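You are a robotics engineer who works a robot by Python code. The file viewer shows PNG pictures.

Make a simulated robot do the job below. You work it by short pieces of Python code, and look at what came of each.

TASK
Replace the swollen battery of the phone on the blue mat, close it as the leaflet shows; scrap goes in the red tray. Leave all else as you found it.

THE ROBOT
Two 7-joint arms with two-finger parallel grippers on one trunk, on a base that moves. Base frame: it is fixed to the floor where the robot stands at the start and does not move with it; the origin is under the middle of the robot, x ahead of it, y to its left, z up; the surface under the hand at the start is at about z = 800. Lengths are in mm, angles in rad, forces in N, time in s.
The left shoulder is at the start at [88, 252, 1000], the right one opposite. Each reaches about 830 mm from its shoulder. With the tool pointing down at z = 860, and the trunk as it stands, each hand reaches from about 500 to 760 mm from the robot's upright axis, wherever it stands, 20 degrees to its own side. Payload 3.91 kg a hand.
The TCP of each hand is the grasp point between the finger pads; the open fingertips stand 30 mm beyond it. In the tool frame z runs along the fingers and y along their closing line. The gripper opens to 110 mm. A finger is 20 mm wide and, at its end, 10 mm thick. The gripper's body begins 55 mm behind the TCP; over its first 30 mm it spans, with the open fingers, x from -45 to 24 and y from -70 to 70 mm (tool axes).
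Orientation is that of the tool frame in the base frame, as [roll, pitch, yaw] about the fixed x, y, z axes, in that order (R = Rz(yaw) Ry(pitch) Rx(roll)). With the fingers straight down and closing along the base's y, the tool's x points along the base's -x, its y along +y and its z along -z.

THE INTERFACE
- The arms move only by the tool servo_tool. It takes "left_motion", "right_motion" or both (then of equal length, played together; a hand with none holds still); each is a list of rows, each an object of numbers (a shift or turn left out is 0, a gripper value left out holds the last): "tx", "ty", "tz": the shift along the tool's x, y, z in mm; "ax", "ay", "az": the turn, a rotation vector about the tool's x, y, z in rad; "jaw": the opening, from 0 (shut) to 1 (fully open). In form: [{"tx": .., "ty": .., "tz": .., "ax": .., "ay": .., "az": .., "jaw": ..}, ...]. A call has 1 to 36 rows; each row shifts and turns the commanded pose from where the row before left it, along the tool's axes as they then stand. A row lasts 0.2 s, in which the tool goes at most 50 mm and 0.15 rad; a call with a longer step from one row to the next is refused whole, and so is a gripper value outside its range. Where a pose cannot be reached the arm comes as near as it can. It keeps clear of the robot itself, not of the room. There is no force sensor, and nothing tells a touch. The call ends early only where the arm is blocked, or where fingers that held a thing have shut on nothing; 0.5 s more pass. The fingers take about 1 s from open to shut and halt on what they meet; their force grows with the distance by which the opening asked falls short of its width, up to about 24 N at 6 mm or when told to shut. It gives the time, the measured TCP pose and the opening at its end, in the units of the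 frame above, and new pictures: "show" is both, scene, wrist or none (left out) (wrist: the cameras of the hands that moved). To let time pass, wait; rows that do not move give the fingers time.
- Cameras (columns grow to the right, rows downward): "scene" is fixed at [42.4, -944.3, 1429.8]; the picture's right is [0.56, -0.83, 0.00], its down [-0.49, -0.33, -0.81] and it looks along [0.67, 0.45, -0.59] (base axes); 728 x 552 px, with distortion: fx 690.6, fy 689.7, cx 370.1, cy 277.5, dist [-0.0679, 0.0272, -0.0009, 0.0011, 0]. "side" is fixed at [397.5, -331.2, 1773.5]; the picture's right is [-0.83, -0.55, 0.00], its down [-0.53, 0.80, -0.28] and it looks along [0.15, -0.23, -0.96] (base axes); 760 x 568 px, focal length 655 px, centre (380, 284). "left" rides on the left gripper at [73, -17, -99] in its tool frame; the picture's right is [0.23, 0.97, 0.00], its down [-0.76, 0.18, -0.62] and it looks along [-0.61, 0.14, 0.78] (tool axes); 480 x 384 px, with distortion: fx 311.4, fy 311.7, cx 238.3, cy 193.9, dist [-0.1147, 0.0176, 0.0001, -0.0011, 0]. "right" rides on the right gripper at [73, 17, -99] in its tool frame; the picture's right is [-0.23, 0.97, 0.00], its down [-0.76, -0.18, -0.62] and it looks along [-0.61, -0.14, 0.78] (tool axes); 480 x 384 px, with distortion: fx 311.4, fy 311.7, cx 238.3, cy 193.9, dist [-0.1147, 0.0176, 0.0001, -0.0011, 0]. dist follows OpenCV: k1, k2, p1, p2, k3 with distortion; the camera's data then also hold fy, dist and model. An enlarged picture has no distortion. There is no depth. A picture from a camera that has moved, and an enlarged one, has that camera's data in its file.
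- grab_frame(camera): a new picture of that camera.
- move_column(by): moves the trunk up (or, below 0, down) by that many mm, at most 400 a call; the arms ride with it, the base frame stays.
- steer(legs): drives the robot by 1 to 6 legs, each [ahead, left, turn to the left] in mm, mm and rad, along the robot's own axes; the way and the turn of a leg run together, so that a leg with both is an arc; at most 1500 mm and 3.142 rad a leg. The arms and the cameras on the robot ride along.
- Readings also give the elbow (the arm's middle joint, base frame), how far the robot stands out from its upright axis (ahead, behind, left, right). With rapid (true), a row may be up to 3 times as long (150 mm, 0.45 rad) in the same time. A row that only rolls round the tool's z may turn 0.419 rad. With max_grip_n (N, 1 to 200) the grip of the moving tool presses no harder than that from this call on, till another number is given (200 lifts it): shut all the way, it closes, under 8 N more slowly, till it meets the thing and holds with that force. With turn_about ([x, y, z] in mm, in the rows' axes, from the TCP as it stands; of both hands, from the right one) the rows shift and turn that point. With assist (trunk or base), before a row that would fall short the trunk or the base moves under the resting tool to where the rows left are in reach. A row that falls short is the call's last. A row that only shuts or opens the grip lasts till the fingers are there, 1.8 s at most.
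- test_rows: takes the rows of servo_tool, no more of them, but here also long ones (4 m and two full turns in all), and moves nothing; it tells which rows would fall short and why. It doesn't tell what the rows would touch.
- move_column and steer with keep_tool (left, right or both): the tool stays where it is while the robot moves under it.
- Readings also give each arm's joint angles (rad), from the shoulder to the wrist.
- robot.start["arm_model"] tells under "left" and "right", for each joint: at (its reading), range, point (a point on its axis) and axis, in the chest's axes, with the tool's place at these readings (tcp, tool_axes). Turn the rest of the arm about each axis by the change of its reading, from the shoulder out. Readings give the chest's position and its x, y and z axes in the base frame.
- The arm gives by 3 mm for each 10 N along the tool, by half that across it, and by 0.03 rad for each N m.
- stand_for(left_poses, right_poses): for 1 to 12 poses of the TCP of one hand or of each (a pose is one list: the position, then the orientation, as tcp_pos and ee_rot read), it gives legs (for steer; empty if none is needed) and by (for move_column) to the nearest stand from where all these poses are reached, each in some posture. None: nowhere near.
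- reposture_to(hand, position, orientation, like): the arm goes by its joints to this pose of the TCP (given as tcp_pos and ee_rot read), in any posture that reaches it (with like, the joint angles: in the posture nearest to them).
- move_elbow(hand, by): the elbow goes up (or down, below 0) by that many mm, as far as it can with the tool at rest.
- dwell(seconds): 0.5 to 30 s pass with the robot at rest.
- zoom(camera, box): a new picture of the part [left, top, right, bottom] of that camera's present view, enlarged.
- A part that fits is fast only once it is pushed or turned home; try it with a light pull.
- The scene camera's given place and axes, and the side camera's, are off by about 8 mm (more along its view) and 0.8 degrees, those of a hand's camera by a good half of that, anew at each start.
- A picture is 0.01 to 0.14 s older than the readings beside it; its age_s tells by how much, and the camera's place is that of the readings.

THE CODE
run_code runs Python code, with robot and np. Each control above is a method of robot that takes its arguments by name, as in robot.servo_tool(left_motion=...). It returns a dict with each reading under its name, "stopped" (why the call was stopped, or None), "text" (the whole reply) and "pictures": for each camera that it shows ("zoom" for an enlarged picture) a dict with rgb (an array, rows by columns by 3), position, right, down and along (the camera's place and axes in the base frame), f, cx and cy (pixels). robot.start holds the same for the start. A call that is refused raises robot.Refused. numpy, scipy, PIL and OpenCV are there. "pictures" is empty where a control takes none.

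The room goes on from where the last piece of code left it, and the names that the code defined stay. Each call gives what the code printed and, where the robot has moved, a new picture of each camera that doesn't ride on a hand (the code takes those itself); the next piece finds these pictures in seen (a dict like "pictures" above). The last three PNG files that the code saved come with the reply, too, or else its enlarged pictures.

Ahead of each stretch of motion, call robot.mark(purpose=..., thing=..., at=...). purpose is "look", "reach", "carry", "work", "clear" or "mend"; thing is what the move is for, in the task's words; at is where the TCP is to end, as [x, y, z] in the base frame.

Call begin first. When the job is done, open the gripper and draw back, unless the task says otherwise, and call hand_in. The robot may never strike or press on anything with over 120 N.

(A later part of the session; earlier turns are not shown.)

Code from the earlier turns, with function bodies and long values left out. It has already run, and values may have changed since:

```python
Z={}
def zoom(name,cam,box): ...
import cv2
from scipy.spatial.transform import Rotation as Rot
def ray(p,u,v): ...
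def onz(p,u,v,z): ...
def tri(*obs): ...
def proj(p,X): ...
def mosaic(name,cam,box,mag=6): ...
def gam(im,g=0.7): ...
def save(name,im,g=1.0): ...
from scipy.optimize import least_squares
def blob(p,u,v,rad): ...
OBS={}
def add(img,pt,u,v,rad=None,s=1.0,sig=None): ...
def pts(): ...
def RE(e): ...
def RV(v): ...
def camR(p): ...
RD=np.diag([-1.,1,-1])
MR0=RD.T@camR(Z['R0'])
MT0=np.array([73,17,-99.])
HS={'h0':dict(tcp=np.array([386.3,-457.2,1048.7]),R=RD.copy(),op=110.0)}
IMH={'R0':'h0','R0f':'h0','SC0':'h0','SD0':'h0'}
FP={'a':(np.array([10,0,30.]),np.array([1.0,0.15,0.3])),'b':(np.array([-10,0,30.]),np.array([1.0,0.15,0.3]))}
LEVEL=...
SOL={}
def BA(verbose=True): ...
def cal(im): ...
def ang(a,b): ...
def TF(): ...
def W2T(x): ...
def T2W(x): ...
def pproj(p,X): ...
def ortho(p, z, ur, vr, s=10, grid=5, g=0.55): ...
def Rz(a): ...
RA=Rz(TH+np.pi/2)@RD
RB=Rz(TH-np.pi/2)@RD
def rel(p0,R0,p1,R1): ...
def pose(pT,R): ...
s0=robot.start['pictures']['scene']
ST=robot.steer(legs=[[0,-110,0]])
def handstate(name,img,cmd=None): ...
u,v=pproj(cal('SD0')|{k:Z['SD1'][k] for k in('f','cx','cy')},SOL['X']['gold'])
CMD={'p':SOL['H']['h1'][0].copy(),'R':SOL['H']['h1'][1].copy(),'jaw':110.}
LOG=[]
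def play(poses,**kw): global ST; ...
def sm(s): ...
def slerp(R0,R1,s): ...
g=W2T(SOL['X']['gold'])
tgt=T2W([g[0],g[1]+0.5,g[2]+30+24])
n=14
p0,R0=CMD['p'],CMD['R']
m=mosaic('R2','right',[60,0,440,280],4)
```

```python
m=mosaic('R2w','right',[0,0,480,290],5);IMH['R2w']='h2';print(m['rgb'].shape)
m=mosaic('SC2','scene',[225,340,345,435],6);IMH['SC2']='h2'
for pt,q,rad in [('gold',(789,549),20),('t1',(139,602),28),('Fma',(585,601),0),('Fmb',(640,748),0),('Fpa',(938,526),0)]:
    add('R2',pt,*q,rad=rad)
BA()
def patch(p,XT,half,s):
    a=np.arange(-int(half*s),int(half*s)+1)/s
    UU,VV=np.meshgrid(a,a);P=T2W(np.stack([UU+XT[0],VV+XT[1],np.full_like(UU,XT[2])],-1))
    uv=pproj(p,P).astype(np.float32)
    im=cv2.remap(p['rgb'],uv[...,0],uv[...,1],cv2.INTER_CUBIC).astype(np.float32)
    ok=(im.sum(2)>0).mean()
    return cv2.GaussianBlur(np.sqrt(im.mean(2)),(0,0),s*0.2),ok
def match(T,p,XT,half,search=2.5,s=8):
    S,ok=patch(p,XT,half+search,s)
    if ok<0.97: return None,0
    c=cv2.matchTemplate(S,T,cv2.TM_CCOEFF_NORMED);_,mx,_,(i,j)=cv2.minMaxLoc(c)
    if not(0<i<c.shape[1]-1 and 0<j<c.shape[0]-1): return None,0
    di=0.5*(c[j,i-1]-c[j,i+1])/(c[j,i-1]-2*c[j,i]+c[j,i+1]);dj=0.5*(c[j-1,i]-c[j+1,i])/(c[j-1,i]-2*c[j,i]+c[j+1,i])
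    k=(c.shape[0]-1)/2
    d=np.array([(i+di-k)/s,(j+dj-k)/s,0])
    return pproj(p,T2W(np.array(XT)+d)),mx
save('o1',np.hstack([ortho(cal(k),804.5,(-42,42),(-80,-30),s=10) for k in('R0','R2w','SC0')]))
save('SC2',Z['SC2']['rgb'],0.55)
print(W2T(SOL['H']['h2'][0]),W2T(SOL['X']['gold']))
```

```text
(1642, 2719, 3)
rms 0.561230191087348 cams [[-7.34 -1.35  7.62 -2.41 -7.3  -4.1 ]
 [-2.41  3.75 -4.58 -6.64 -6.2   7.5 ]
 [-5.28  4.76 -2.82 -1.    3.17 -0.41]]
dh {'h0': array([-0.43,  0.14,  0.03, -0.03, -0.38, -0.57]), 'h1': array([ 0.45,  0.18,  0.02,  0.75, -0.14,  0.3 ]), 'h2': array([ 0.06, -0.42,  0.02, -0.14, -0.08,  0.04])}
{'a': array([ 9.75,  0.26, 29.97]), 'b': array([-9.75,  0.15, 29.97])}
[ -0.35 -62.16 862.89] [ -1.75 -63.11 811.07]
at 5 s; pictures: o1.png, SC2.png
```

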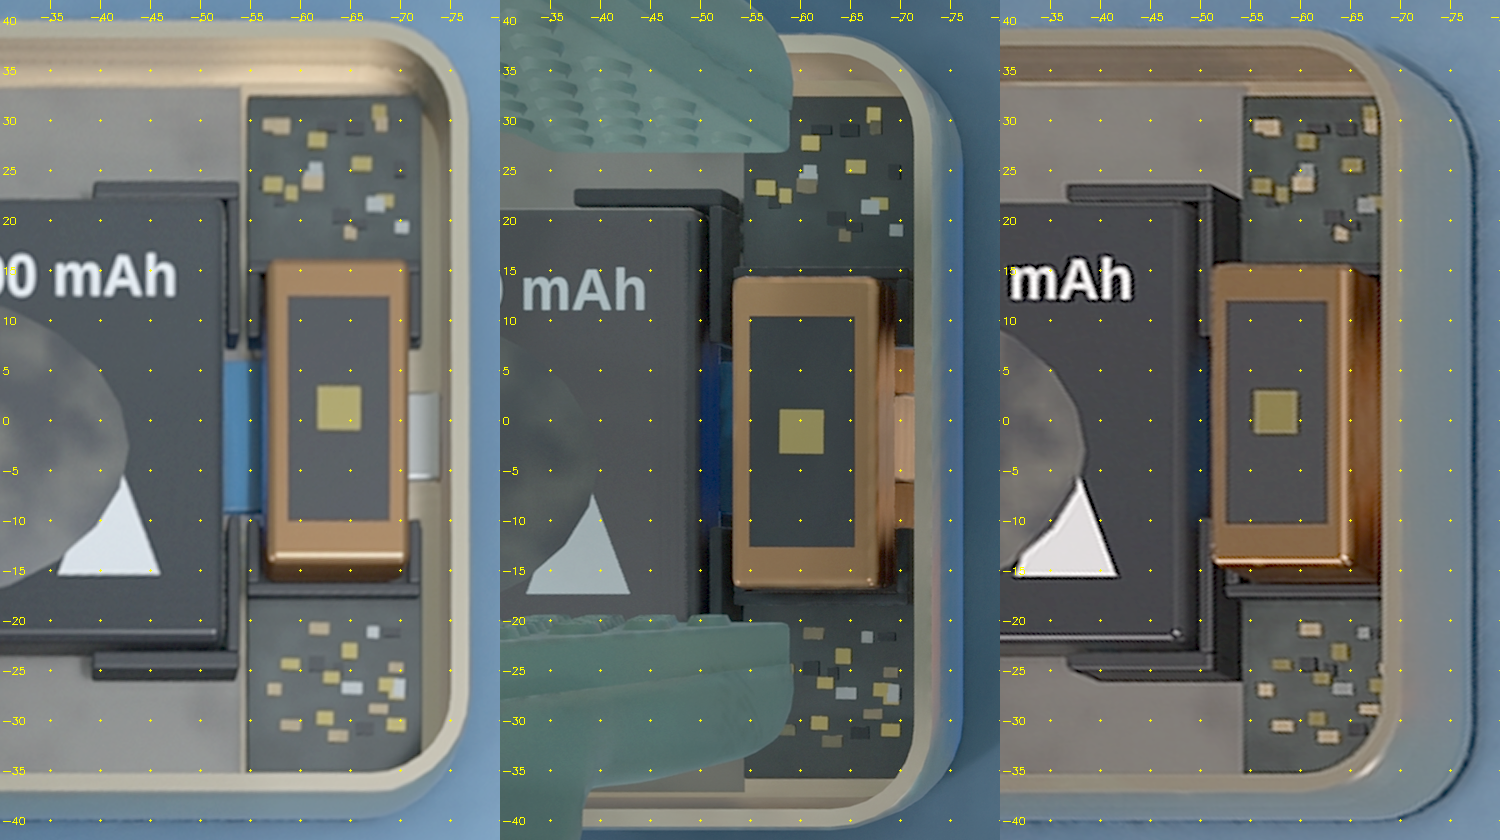

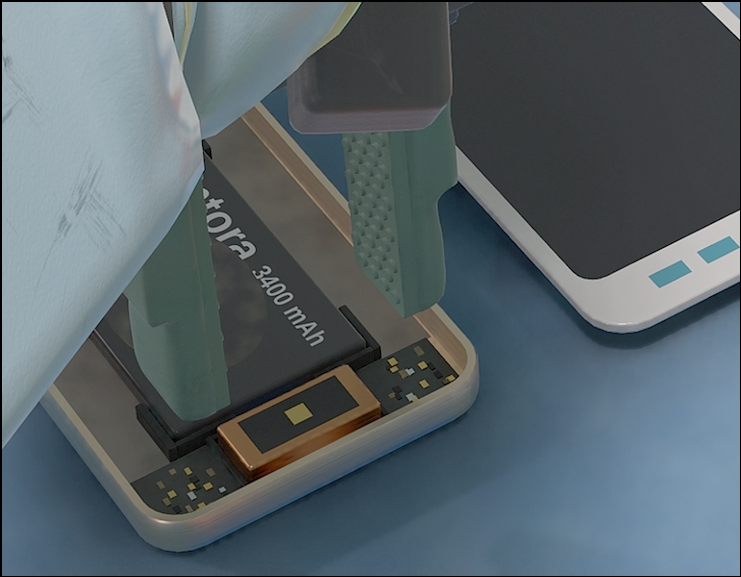

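```python
from scipy.sparse import lil_matrix
DIST=[]
def BA(verbose=True):
    cnt={}
    for k in OBS: cnt.setdefault(k[1],set()).add((Z[k[0]]['cam'],IMH[k[0]] if Z[k[0]]['cam']=='right' else 0))
    W=[p for p in pts() if p[0]!='F' and len(cnt[p])>1];H=list(HS);Fn=list(FP)
    X0=[SOL['X'][p] if p in SOL['X'] else tri(*[(cal(k[0]),v[0],v[1]) for k,v in OBS.items() if k[1]==p])[0] for p in W]
    nh,nf=len(H),len(Fn)
    x0=np.concatenate([SOL['c'],np.zeros(7*nh),np.zeros(3*nf),np.ravel(X0)])
    keys=[k for k in OBS if k[1] in W or k[1][0]=='F']
    uv=np.array([OBS[k] for k in keys]);K=np.array([[Z[k[0]][q] for q in('f','cx','cy')] for k in keys])
    hi=np.array([H.index(IMH[k[0]]) for k in keys])
    ci=np.array([{'scene':nh,'side':nh+1}.get(Z[k[0]]['cam'],h) for k,h in zip(keys,hi)])
    isF=np.array([k[1][0]=='F' for k in keys]);pi=np.array([Fn.index(k[1][2:]) if k[1][0]=='F' else W.index(k[1]) for k in keys])
    sn=np.array([1 if k[1][1]=='p' else -1 for k in keys])[isF]
    t0=np.array([HS[h]['tcp'] for h in H]);Rh0=np.array([HS[h]['R'] for h in H]);op0=np.array([HS[h]['op'] for h in H])
    sh=np.array([HS[h].get('sig',[0.6,0.6,0.6,1.0,1.0,1.0,0.1 if HS[h]['op']>109 else 0.5]) for h in H])
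    F0_=np.array([FP[f][0] for f in Fn]);Fs=np.array([FP[f][1] for f in Fn])
    LV=[([W.index(p) for p in g if p in W],sg) for g,sg in LEVEL];LV=[l for l in LV if len(l[0])>1]
    Rsc,Rsd=camR(Z['SC0']),camR(Z['SD0'])
    def un(x):
        dh=x[18:18+7*nh].reshape(-1,7);i=18+7*nh
        t=t0+dh[:,:3];R=RV(dh[:,3:6]/1000)@Rh0;op=op0+dh[:,6]
        F=F0_+x[i:i+3*nf].reshape(-1,3);X=x[i+3*nf:].reshape(-1,3)
        r3=RV(x[:18].reshape(3,6)[:,3:]/1000)
        MT=MT0+x[:3];MR=r3[0]@MR0
        Co=np.vstack([t+R@MT,Z['SC0']['position']+x[6:9],Z['SD0']['position']+x[12:15]])
        CR=np.concatenate([R@MR,[r3[1]@Rsc,r3[2]@Rsd]])
        return dh,t,R,op,F,X,MT,MR,Co,CR
    def res(x):
        dh,t,R,op,F,X,MT,MR,Co,CR=un(x)
        P=np.zeros((len(keys),3));P[~isF]=X[pi[~isF]]
        l=F[pi[isF]].copy();l[:,1]=sn*(op[hi[isF]]/2+l[:,1]);P[isF]=t[hi[isF]]+np.einsum('nij,nj->ni',R[hi[isF]],l)
        c=np.einsum('nji,nj->ni',CR[ci],P-Co[ci])
        e=(K[:,:1]*c[:,:2]/c[:,2:]+K[:,1:]-uv[:,:2])/uv[:,2:]
        r=[e.ravel(),x[:18]/np.array([5,5,5,5,5,5,7,7,7,9,9,9,7,7,7,9,9,9]),(dh/sh).ravel(),((F-F0_)/Fs).ravel(),[(F[0,0]+F[1,0])/0.05,(F[0,2]-F[1,2])/0.05,(F[0,1]-F[1,1])/0.05]]
        for g,sg in LV: r.append((X[g,2]-X[g,2].mean())/sg)
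        for a,b,d,sg in DIST: r.append([(np.linalg.norm(X[W.index(a)]-X[W.index(b)])-d)/sg])
        return np.concatenate(r)
    x=x0.copy();no=2*len(keys)
    for it in range(10):
        r=res(x);J=np.stack([(res(x+1e-4*np.eye(1,len(x),i)[0])-r)/1e-4 for i in range(len(x))],1)
        w=np.ones(len(r))
        if it>1: w[:no]=np.repeat(1/np.sqrt(1+(r[:no].reshape(-1,2)**2).sum(1)/6),2)
        d=np.linalg.lstsq(J*w[:,None],-r*w,rcond=None)[0];x+=d
        if it>3 and abs(d).max()<5e-3: break
    dh,t,R,op,F,X,MT,MR,Co,CR=un(x);r=res(x)
    SOL.update(c=x[:18],H={h:(t[j],R[j]) for j,h in enumerate(H)},OP=dict(zip(H,op)),F=dict(zip(Fn,F)),X=dict(zip(W,X)),MT=MT,MR=MR,scene=(Co[nh],CR[nh]),side=(Co[nh+1],CR[nh+1]))
    if verbose:
        print('n',len(keys),'rms',np.sqrt(np.mean(r[:no]**2)),'cams\n',x[:18].reshape(3,6));print('dh\n',dh);print(SOL['F'])
        for j,k in enumerate(keys):
            if np.hypot(*r[2*j:2*j+2])>3.5: print('bad',k,r[2*j:2*j+2]*OBS[k][2])
def cal(im):
    p=dict(Z[im])
    if p['cam']=='right':
        h=IMH[im];t,R=SOL['H'][h] if h in SOL['H'] else (HS[h]['tcp'],HS[h]['R']);o,R=t+R@SOL['MT'],R@SOL['MR']
    else: o,R=SOL[p['cam']]
    p.update(position=o,right=R[:,0],down=R[:,1],along=R[:,2]);return p
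PAT={}
def newpat(name,ref,XT,half):
    u,v=pproj(cal(ref),T2W(XT));PAT[name]=dict(ref=ref,uv=(u,v),z=XT[2],half=half)
def patX(name):
    q=PAT[name];z=SOL['X'][name][2] if name in SOL['X'] else q['z']
    return W2T(onz(cal(q['ref']),*q['uv'],z))
def automatch(imgs,names=None,thr=0.8,search=2.5):
    for name in names or PAT:
        q=PAT[name];XT=patX(name);T,ok=patch(cal(q['ref']),XT,q['half'],8)
        OBS[q['ref'],name]=(*q['uv'],0.5)
        for im in imgs:
            if im==q['ref']: continue
            uv,sc_=match(T,cal(im),XT,q['half'],search)
            if uv is not None and sc_>thr: OBS[im,name]=(uv[0],uv[1],0.5)
            else: OBS.pop((im,name),None)
    for im in imgs: print(im,[k[1] for k in OBS if k[0]==im and k[1] in PAT])
zb=SOL['X']['gold'][2]-6.3;zm=SOL['X']['mNL'][2];zd=SOL['X']['t1'][2];zn=SOL['X']['triA'][2]
for i,q in enumerate([(25,-60),(27,-64),(-25,-63.5),(-29,-64),(26,45),(26,53),(29,37),(-29,44),(-29,37),(-30,54),(-29,74),(10,65)]): newpat('b%d'%i,'R0',(*q,zb),3.5)
for i,q in enumerate([(13,-42),(13,-30),(14,20),(14,8),(-10,18),(3,18)]): newpat('o%d'%i,'R0',(*q,zb+3.5),5)
for i,v in enumerate(range(85,-240,-20)): newpat('r%d'%i,'R0',(-76,v,zm),6)
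for i,q in enumerate([(-14,-146),(-14,-165),(-14,-190),(-14,-205),(-26,-146),(-38,-146),(-36,-185),(-34,-208),(-26,-180)]): newpat('n%d'%i,'R0',(*q,zn),6)
for i,q in enumerate([(70,-66),(126,-66),(70,67),(126,67)]): newpat('d%d'%i,'R0',(*q,zd),4.5)
for n in('t1','t2','t3','t4'): newpat('d'+n,'R0',W2T(SOL['X'][n]),5)
automatch(['R1','R2w','SC0','SD1'])
LEVEL[0]=(['mNL','mFL','mFR']+[n for n in PAT if n[0]=='r'],0.2)
LEVEL[1]=(['dot','t1','t2','t3','t4']+[n for n in PAT if n[0]=='d'],0.1)
LEVEL[3]=(['triA','triB','triC']+[n for n in PAT if n[0]=='n'],0.05)
LEVEL+= [([n for n in PAT if n[0]=='o'],0.05),(['b0','b1','b2','b3'],0.1),(['b%d'%i for i in range(4,12)],0.1)]
add('SC2','Fma',405,320,sig=2.5);add('SC2','Fmb',355,266,sig=2.5);add('SC2','Fpa',230,407,sig=2.5)
BA();automatch(['R1','R2w','SC0','SD1']);BA()
for p,x in SOL['X'].items(): print(p,W2T(x),end='; ')
print('\nhand',W2T(SOL['H']['h2'][0]))
X=SOL['X'];print(ang('mNL','mFL'),ang('mFR','mFL'),ang('hn','hf'),ang('t1','t4'))
```

```text
R1 ['b0', 'b1', 'b2', 'b3', 'b7', 'b8', 'b9', 'b10', 'o0', 'o1', 'o2', 'o3', 'o4', 'o5', 'r0', 'r1', 'r2', 'n0', 'n1', 'n2', 'n3', 'n4', 'n5', 'n6', 'n7', 'n8', 'd0', 'd1', 'd3', 'dt1', 'dt2', 'dt3', 'dt4']
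R2w ['b1', 'b2', 'b3', 'b6', 'o0', 'o1', 'o2', 'o3', 'o4', 'o5', 'r3', 'r4', 'r8', 'd0', 'd1', 'dt1', 'dt2', 'dt3', 'dt4']
SC0 ['b0', 'b1', 'b2', 'b3', 'b4', 'b5', 'b6', 'b7', 'b8', 'b10', 'b11', 'o0', 'o1', 'o3', 'o4', 'o5', 'r0', 'r1', 'r2', 'r3', 'r4', 'r5', 'r6', 'r7', 'r8', 'r9', 'r10', 'r11', 'r12', 'r13', 'r14', 'r15', 'n0', 'n1', 'n2', 'n3', 'n4', 'n5', 'n6', 'n7', 'n8', 'd0', 'd1', 'd2', 'd3', 'dt1', 'dt2', 'dt3', 'dt4']
SD1 ['b0', 'b1', 'b2', 'b3', 'b4', 'b5', 'b6', 'b7', 'b8', 'b9', 'b10', 'b11', 'o0', 'o1', 'o2', 'o3', 'o4', 'o5', 'r0', 'r1', 'r2', 'r3', 'r9', 'r14', 'r15', 'd0', 'd1', 'd2', 'd3', 'dt1', 'dt2', 'dt3', 'dt4']
n 301 rms 0.4559036400742995 cams
 [[-7.43 -1.54  7.69 -3.24 -6.99 -4.41]
 [-0.7   4.8  -4.75 -6.78 -4.75  7.67]
 [-1.97  5.63 -4.32 -2.19  6.64 -0.62]]
dh
 [[-0.39 -0.17  0.09  0.41 -0.23 -0.33  0.01]
 [ 0.48  0.3  -0.2   0.23 -0.58  0.39  0.02]
 [-0.07 -0.2   0.18 -0.69 -0.17 -0.21  0.57]]
{'a': array([ 9.75,  0.11, 29.98]), 'b': array([-9.75,  0.1 , 29.98])}
R1 ['b0', 'b1', 'b2', 'b3', 'b7', 'b8', 'b9', 'b10', 'o0', 'o1', 'o2', 'o3', 'o4', 'o5', 'r0', 'r1', 'r2', 'n0', 'n1', 'n2', 'n3', 'n4', 'n5', 'n6', 'n7', 'n8', 'd0', 'd1', 'd3', 'dt1', 'dt2', 'dt3', 'dt4']
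R2w ['b1', 'b2', 'b3', 'b6', 'o0', 'o1', 'o2', 'o3', 'o4', 'o5', 'r3', 'r4', 'r8', 'd0', 'd1', 'dt1', 'dt2', 'dt3', 'dt4']
SC0 ['b0', 'b1', 'b2', 'b3', 'b4', 'b5', 'b6', 'b7', 'b8', 'b10', 'b11', 'o0', 'o1', 'o3', 'o4', 'o5', 'r0', 'r1', 'r2', 'r3', 'r4', 'r5', 'r6', 'r7', 'r8', 'r9', 'r10', 'r11', 'r12', 'r13', 'r14', 'r15', 'n0', 'n1', 'n2', 'n3', 'n4', 'n5', 'n6', 'n7', 'n8', 'd0', 'd1', 'd2', 'd3', 'dt1', 'dt2', 'dt3', 'dt4', 'o2']
SD1 ['b0', 'b1', 'b2', 'b3', 'b4', 'b5', 'b6', 'b7', 'b8', 'b9', 'b10', 'b11', 'o0', 'o1', 'o2', 'o3', 'o4', 'o5', 'r0', 'r1', 'r2', 'r3', 'r9', 'r14', 'r15', 'd0', 'd1', 'd2', 'd3', 'dt1', 'dt2', 'dt3', 'dt4']
n 302 rms 0.46197376600010454 cams
 [[-7.43 -1.55  7.69 -3.28 -7.   -4.43]
 [-0.69  4.79 -4.84 -6.71 -4.79  7.69]
 [-1.93  5.52 -4.31 -2.08  6.68 -0.63]]
dh
 [[-0.4  -0.16  0.09  0.36 -0.23 -0.35  0.01]
 [ 0.48  0.29 -0.2   0.23 -0.58  0.38  0.02]
 [-0.06 -0.2   0.18 -0.68 -0.11 -0.18  0.57]]
{'a': array([ 9.75,  0.11, 29.98]), 'b': array([-9.75,  0.1 , 29.98])}
b0 [ 24.29 -59.89 806.07]; b1 [ 26.3  -63.87 806.07]; b10 [-29.72  73.39 806.64]; b11 [  9.1   64.47 806.62]; b2 [-25.49 -63.37 806.08]; b3 [-29.46 -63.87 806.07]; b4 [ 24.98  44.57 806.63]; b5 [ 24.98  52.52 806.64]; b6 [ 27.99  36.62 806.63]; b7 [-29.69  43.53 806.61]; b8 [-29.68  36.58 806.61]; b9 [-30.68  53.5  806.65]; bigFL [224.72  37.56 809.97]; bigFR [224.68 -22.06 809.94]; bigNL [195.48  37.14 809.93]; bigNR [195.43 -22.45 809.92]; d0 [ 69.68 -65.96 813.4 ]; d1 [125.52 -65.93 813.47]; d2 [ 69.62  66.88 813.48]; d3 [125.56  66.89 813.46]; dot [ 71.32  64.58 813.48]; dt1 [ 78.21 -75.3  813.46]; dt2 [ 90.2  -75.31 813.46]; dt3 [102.19 -75.31 813.46]; dt4 [114.18 -75.32 813.47]; gold [ -1.93 -63.08 811.54]; hf [ 13.04  42.34 811.25]; hn [-16.9   42.35 811.25]; lens [ 20.92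  68.66 810.48]; mFL [273.94 101.73 802.74]; mFR [ 274.28 -246.86  802.74]; mNL [-84.25 101.4  802.75]; midFL [  97.25 -136.51  809.94]; midFR [  97.21 -147.87  810.04]; midNL [  63.76 -135.92  809.92]; midNR [  63.69 -147.89  810.05]; n0 [ -14.27 -145.73  816.12]; n1 [ -14.27 -164.67  816.12]; n2 [ -14.26 -189.59  816.12]; n3 [ -14.24 -204.55  816.12]; n4 [ -26.24 -145.74  816.12]; n5 [ -38.19 -145.76  816.12]; n6 [ -36.19 -184.63  816.12]; n7 [ -34.15 -207.56  816.12]; n8 [ -26.22 -179.64  816.12]; o0 [ 12.26 -41.95 809.74]; o1 [ 12.27 -29.99 809.74]; o2 [ 13.25  19.75 809.75]; o3 [ 13.26   7.83 809.75]; o4 [-10.65  17.73 809.74]; o5 [  2.29  17.75 809.74]; r0 [-76.2   84.8  802.85]; r1 [-76.19  64.53 802.78]; r10 [ -76.14 -114.8   802.78]; r11 [ -76.15 -134.72  802.79]; r12 [ -76.14 -154.64  802.8 ]; r13 [ -76.14 -174.56  802.81]; r14 [ -76.13 -194.47  802.82]; r15 [ -76.12 -214.38  802.82]; r2 [-76.19  44.86 802.73]; r3 [-76.21  24.71 802.84]; r4 [-76.22   4.81 802.82]; r5 [-76.18 -15.11 802.79]; r6 [-76.17 -35.05 802.81]; r7 [-76.16 -54.99 802.8 ]; r8 [-76.16 -75.01 802.77]; r9 [-76.15 -94.89 802.8 ]; smFL [  91.44 -197.67  809.9 ]; smFR [  91.31 -207.04  810.07]; smNL [  69.77 -197.14  809.88]; smNR [  69.6  -206.69  810.06]; t1 [ 78.24 -75.31 813.44]; t2 [ 90.25 -75.3  813.46]; t3 [102.24 -75.31 813.46]; t4 [114.22 -75.31 813.46]; triA [ -26.74 -206.8   816.12]; triB [ -39.9  -201.74  816.12]; triC [ -39.91 -211.79  816.12]; 
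hand [ -0.53 -62.   863.05]
(np.float64(-19.45769142017669), np.float64(358.1845195660806)) (np.float64(70.54592438101535), np.float64(348.5912714023527)) (np.float64(-19.524716769073546), np.float64(29.94580086867058)) (np.float64(-19.510662886174497), np.float64(35.98719439315598))
at 5 s; pictures: none, as the robot has not moved
```

```python
def stretch(im):
    lo,hi=np.percentile(im,[1,85]);return np.clip((im.astype(float)-lo)/(hi-lo)*220,0,255).astype(np.uint8)
save('o1',np.vstack([np.hstack([stretch(ortho(cal(k),808,ur,(-79,-48),s=14,grid=2)) for k in('R0','R2w','SC0','SD1')]) for ur in((5,25),(-28,-6))]))
save('o2',np.vstack([np.hstack([stretch(ortho(cal(k),808,ur,(26,58),s=14,grid=2)) for k in('R0','R1','SC0','SD0')]) for ur in((5,27),(-30,-6))]))
```

```text
at 5 s; pictures: o1.png, o2.png
```

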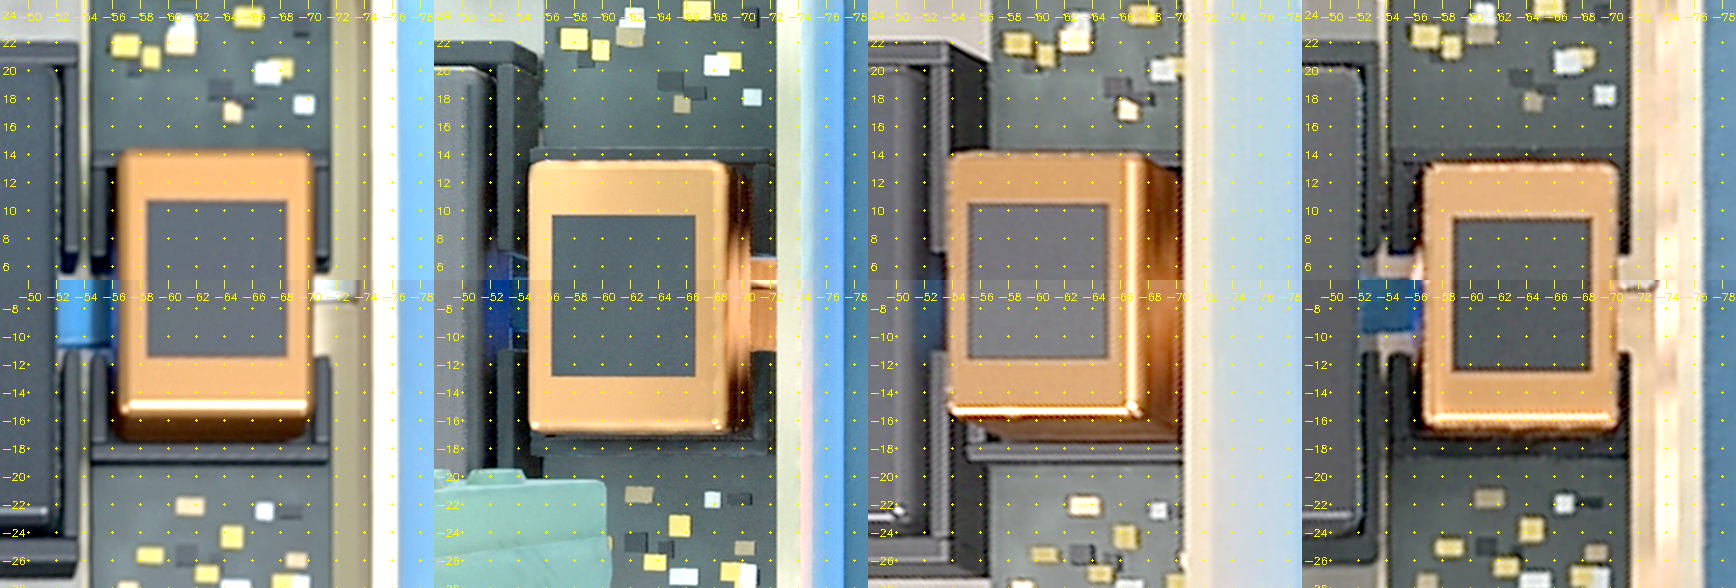

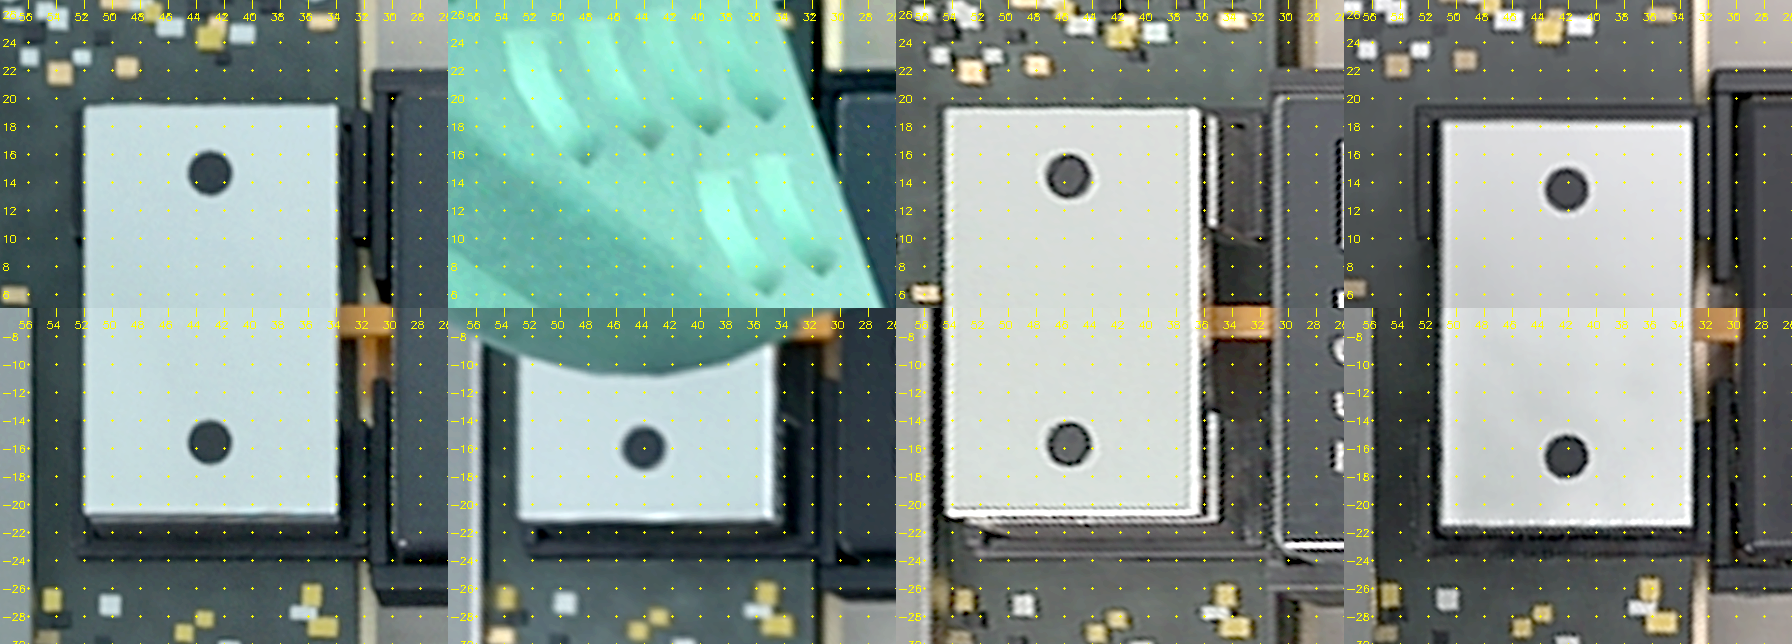

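```python
NH=[3]
def tip(t,R): return t+R@np.array([0,0,30.])
def roterr(R,Rr=None): return Rot.from_matrix(R@(RA if Rr is None else Rr).T).as_rotvec()@TF()*1000
GONE=set()
TRUE={}
def locate(img,names=None,search=3,thr=0.8):
    h=IMH[img];t0,R0=HS[h]['tcp'],HS[h]['R']
    SOL['H'][h]=(t0,R0)
    for it in range(2):
        p=cal(img);M=[]
        for name in names or PAT:
            if name not in SOL['X'] or name[0] in GONE: continue
            q=PAT[name];XT=patX(name);T,ok=patch(cal(q['ref']),XT,q['half'],8)
            uv,sc_=match(T,p,XT,q['half'],search if it==0 else 1.0)
            if uv is not None and sc_>thr: M.append((name,uv))
        if not M: print('no marks');TRUE.update(p=t0,R=R0);return
        P=np.array([SOL['X'][n] for n,_ in M]);UV=np.array([u for _,u in M])
        def res(x):
            t=t0+x[:3];R=RV(x[3:]/1000)@R0;c=(P-t-R@SOL['MT'])@(R@SOL['MR'])
            return np.concatenate([((p['f']*c[:,:2]/c[:,2:]+[p['cx'],p['cy']]-UV)/0.6).ravel(),x/np.array([1,1,1,1.,1.,1.])])
        o=least_squares(res,np.zeros(6),loss='soft_l1');x=o.x
        SOL['H'][h]=(t0+x[:3],RV(x[3:]/1000)@R0)
    e=np.linalg.norm(res(x)[:-6].reshape(-1,2),axis=1)*0.6
    for (n,uv),ee in zip(M,e):
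        if ee<2.5: OBS[img,n]=(uv[0],uv[1],0.5)
    t,R=SOL['H'][h];TRUE.update(p=t,R=R)
    print('marks',[n for n,_ in M],'err px',e.round(1))
    print('TRUE tcp',W2T(t),'tip',W2T(tip(t,R)),'rot',roterr(R),'true-cmd',W2T(t)-W2T(CMD['p']))
def look(box=[20,0,460,285],mag=4,names=None,show=True,g=0.65):
    n=NH[0];NH[0]+=1;img='R%d'%n
    m=mosaic(img,'right',box,mag);handstate('h%d'%n,img);print(img);locate(img,names)
    if show: save(img,m['rgb'],g)
    return img
def aim(tipT,R=None):
    # commanded pose that brings the real fingertip centre to tipT, given the last measured error
    R=RA if R is None else R
    want=T2W(tipT)-R@np.array([0,0,30.])
    return want+ERR['p'],ERR['R']@R
def seterr(): ERR.update(p=CMD['p']-TRUE['p'],R=CMD['R']@TRUE['R'].T)
ERR={};TRUE.update(p=SOL['H']['h2'][0],R=SOL['H']['h2'][1]);seterr()
def line(p1,R1,n,jaw=None,p0=None,R0=None):
    p0=CMD['p'] if p0 is None else p0;R0=CMD['R'] if R0 is None else R0
    return [(p0+(p1-p0)*sm(i/n),slerp(R0,R1,sm(i/n)),jaw) for i in range(1,n+1)]
def L(v): return [float(a) for a in v]
def sczoom(name,XT,w=110,g=0.55):
    u,v=proj(robot.start['pictures']['scene']|{k:cal('SC0')[k] for k in('position','right','down','along')},T2W(XT))[0]
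    m=mosaic(name,'scene',[u-w/2,v-w*0.375,u+w/2,v+w*0.375],6);IMH[name]='h%d'%(NH[0]-1);return gam(m['rgb'],g)
def crop(img,XT,w=450,h=330,g=0.65):
    u,v=pproj(cal(img),T2W(XT)).astype(int);return gam(Z[img]['rgb'][max(v-h,0):v+h,max(u-w,0):u+w],g)
UC=-1.93
p,R=aim([UC,-62.85,808.1])
play(line(p,R,6))
im=look(show=False)
a=sczoom('SC3',[0,-60,815]);save('v1',crop(im,[UC,-60,810]));save('v2',a)
```

```text
t 6.5 rows 6 stopped None cmd [ -2.28 -63.69 838.74] read [ -2.63 -62.04 839.4 ] rot err mrad [ 2.64 -1.2  -2.91] op 37.2
cam-tcp [ -1.71 -64.25 839.78] read [ -2.63 -62.04 839.4 ] op 37.2
R3
marks ['o0', 'o1', 'o3', 'r4', 'd0', 'dt1', 'dt2'] err px [0.1 0.3 0.1 0.3 0.3 0.2 0. ]
TRUE tcp [ -1.39 -64.02 839.84] tip [ -1.41 -63.79 809.84] rot [ 7.69  0.73 -1.15] true-cmd [ 0.89 -0.34  1.1 ]
at 7 s; pictures: scene, side, v1.png, v2.png
```

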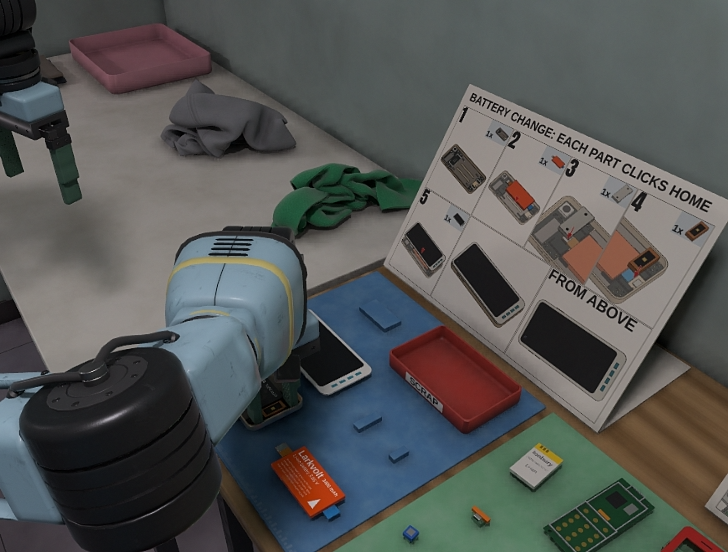

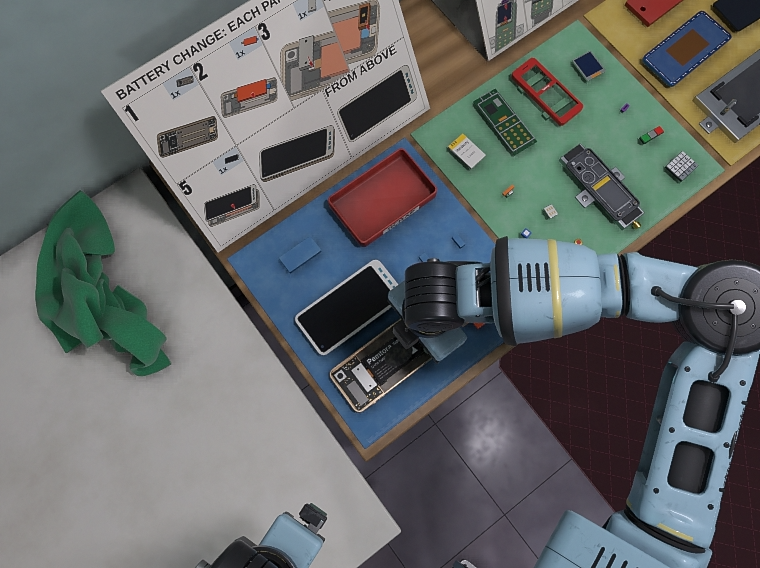

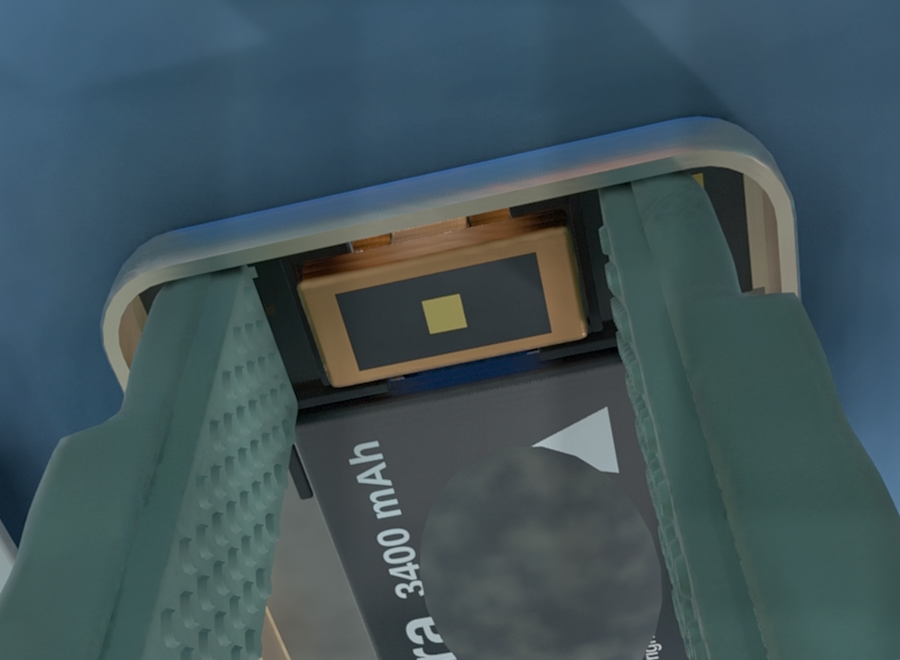

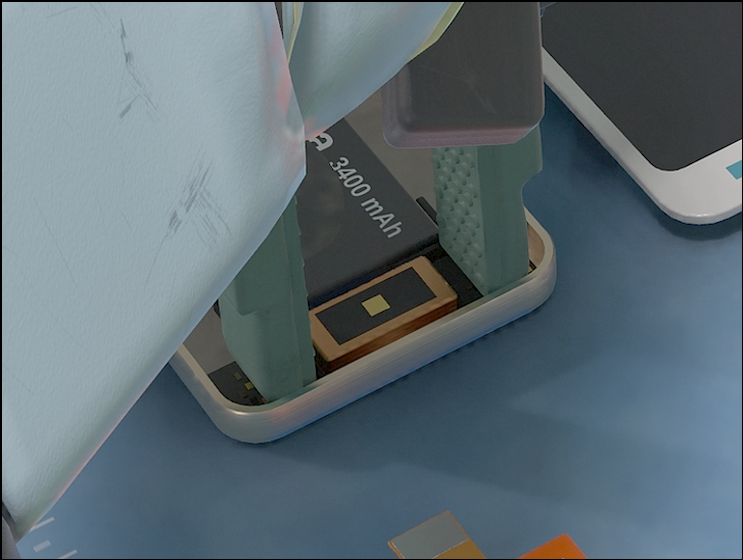

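```python
seterr();p,R=aim([UC,-62.8,808.2]);R=slerp(CMD['R'],R,0.6)
play(line(p,R,2))
im=look(show=False)
a=sczoom('SC4',[0,-60,815]);save('v1',crop(im,[UC,-60,810]));save('v2',a)
for l in LOG: print(l[2])
```

```text
t 7.2 rows 2 stopped None cmd [ -2.82 -62.46 837.1 ] read [ -2.89 -61.6  839.6 ] rot err mrad [-3.75 -3.76 -2.58] op 36.9
cam-tcp [ -2.07 -63.64 838.71] read [ -2.89 -61.6  839.6 ] op 36.9
R4
marks ['o0', 'o1', 'o3', 'r4', 'd0', 'dt1', 'dt2'] err px [0.2 0.1 0.3 0.2 0.2 0.1 0.2]
TRUE tcp [ -1.68 -63.6  840.01] tip [ -1.59 -63.7  810.01] rot [-3.27 -3.12 -0.76] true-cmd [ 1.14 -1.13  2.91]
[0.113, 1.967, 0.457, 1.993, 1.85, -1.36, -0.649]
[0.077, 1.948, 0.436, 2.004, 1.813, -1.307, -0.648]
[0.073, 1.957, 0.436, 2.007, 1.808, -1.307, -0.639]
at 7 s; pictures: scene, side, v1.png, v2.png
```

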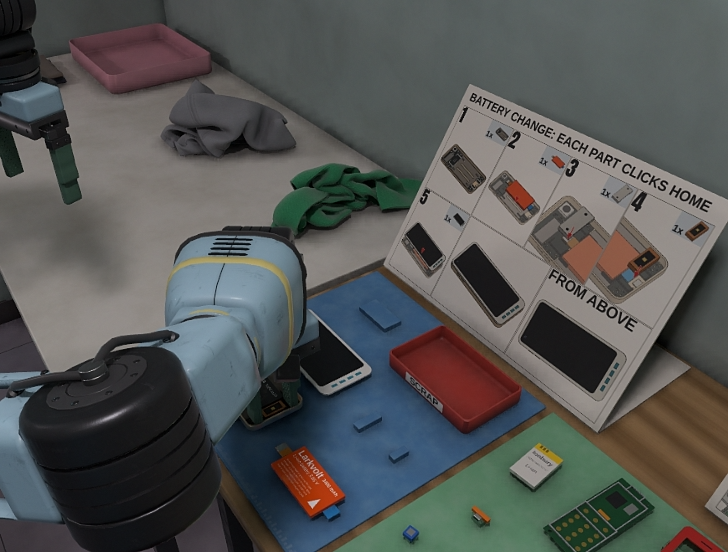

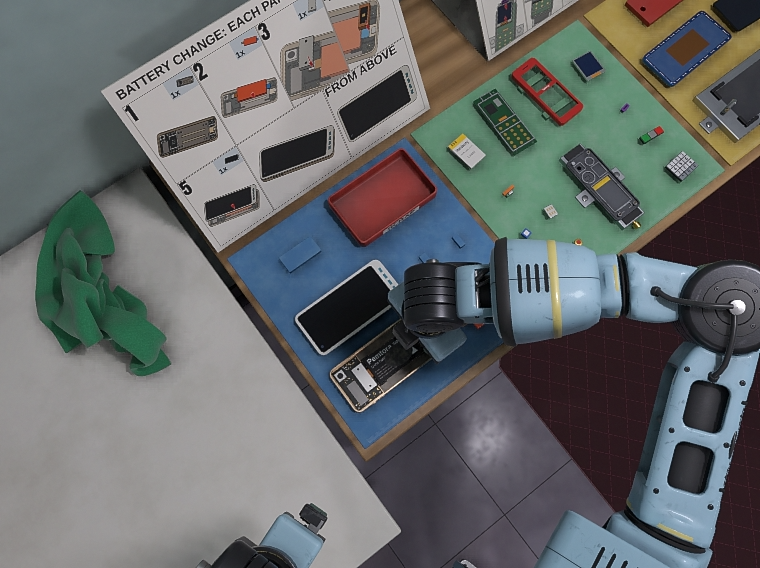

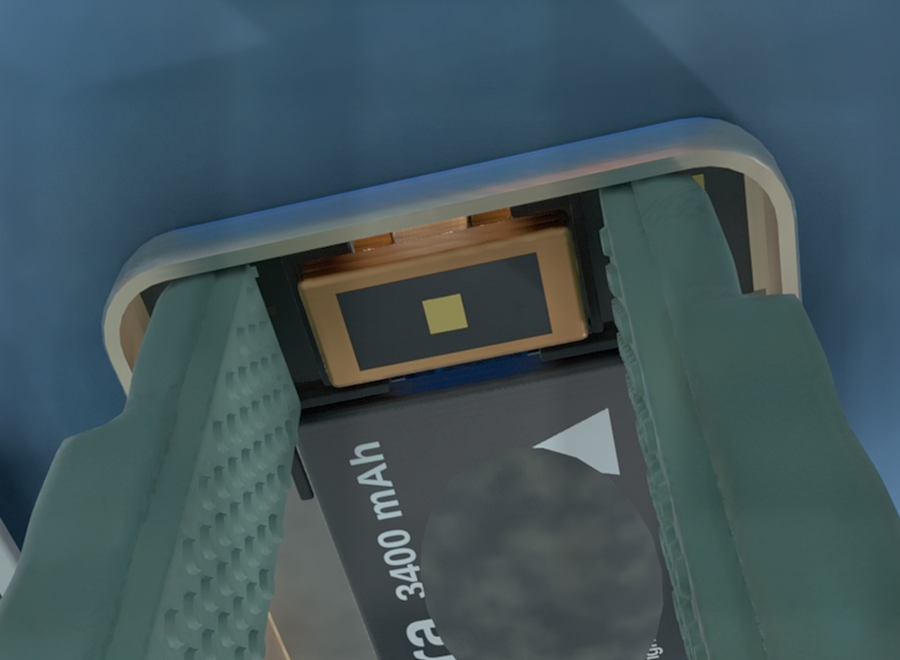

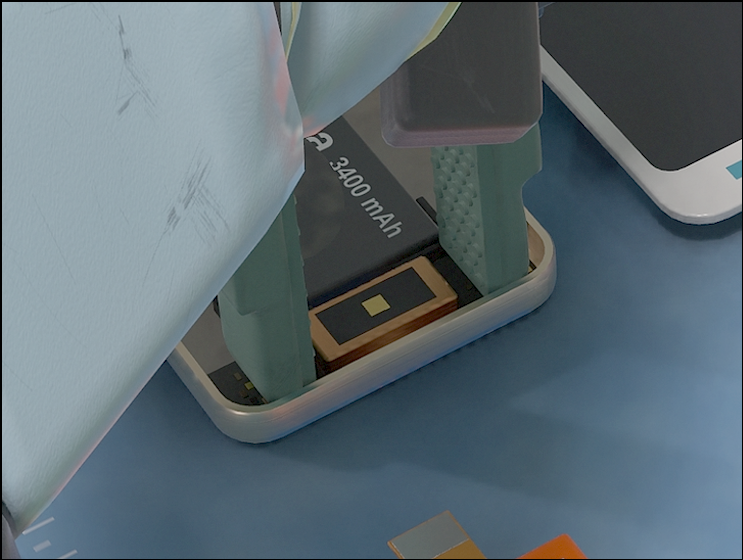

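```python
m=mosaic('R4z','right',[140,90,330,200],6);IMH['R4z']='h4'
save('v1',cv2.resize(m['rgb'],None,fx=1.5,fy=1.5,interpolation=cv2.INTER_CUBIC),0.55)
p=cal('SC4');im=cv2.resize(gam(p['rgb'],0.5),None,fx=3,fy=3,interpolation=cv2.INTER_CUBIC)
t,R=SOL['H']['h4']
for sy in(-1,1):
    for sx in(-10,10):
        for dy in (0,10):
            u,v=pproj(p,t+R@np.array([sx,sy*(18.7+dy),30]))*3+1;cv2.circle(im,(int(u),int(v)),3,(255,0,0),-1)
save('v2',im[450:1400,450:1750])
m=mosaic('SCL','scene',[0,110,110,210],6);save('v3',cv2.resize(m['rgb'],None,fx=2,fy=2,interpolation=cv2.INTER_CUBIC),0.55)
```

```text
at 7 s; pictures: v1.png, v2.png, v3.png
```

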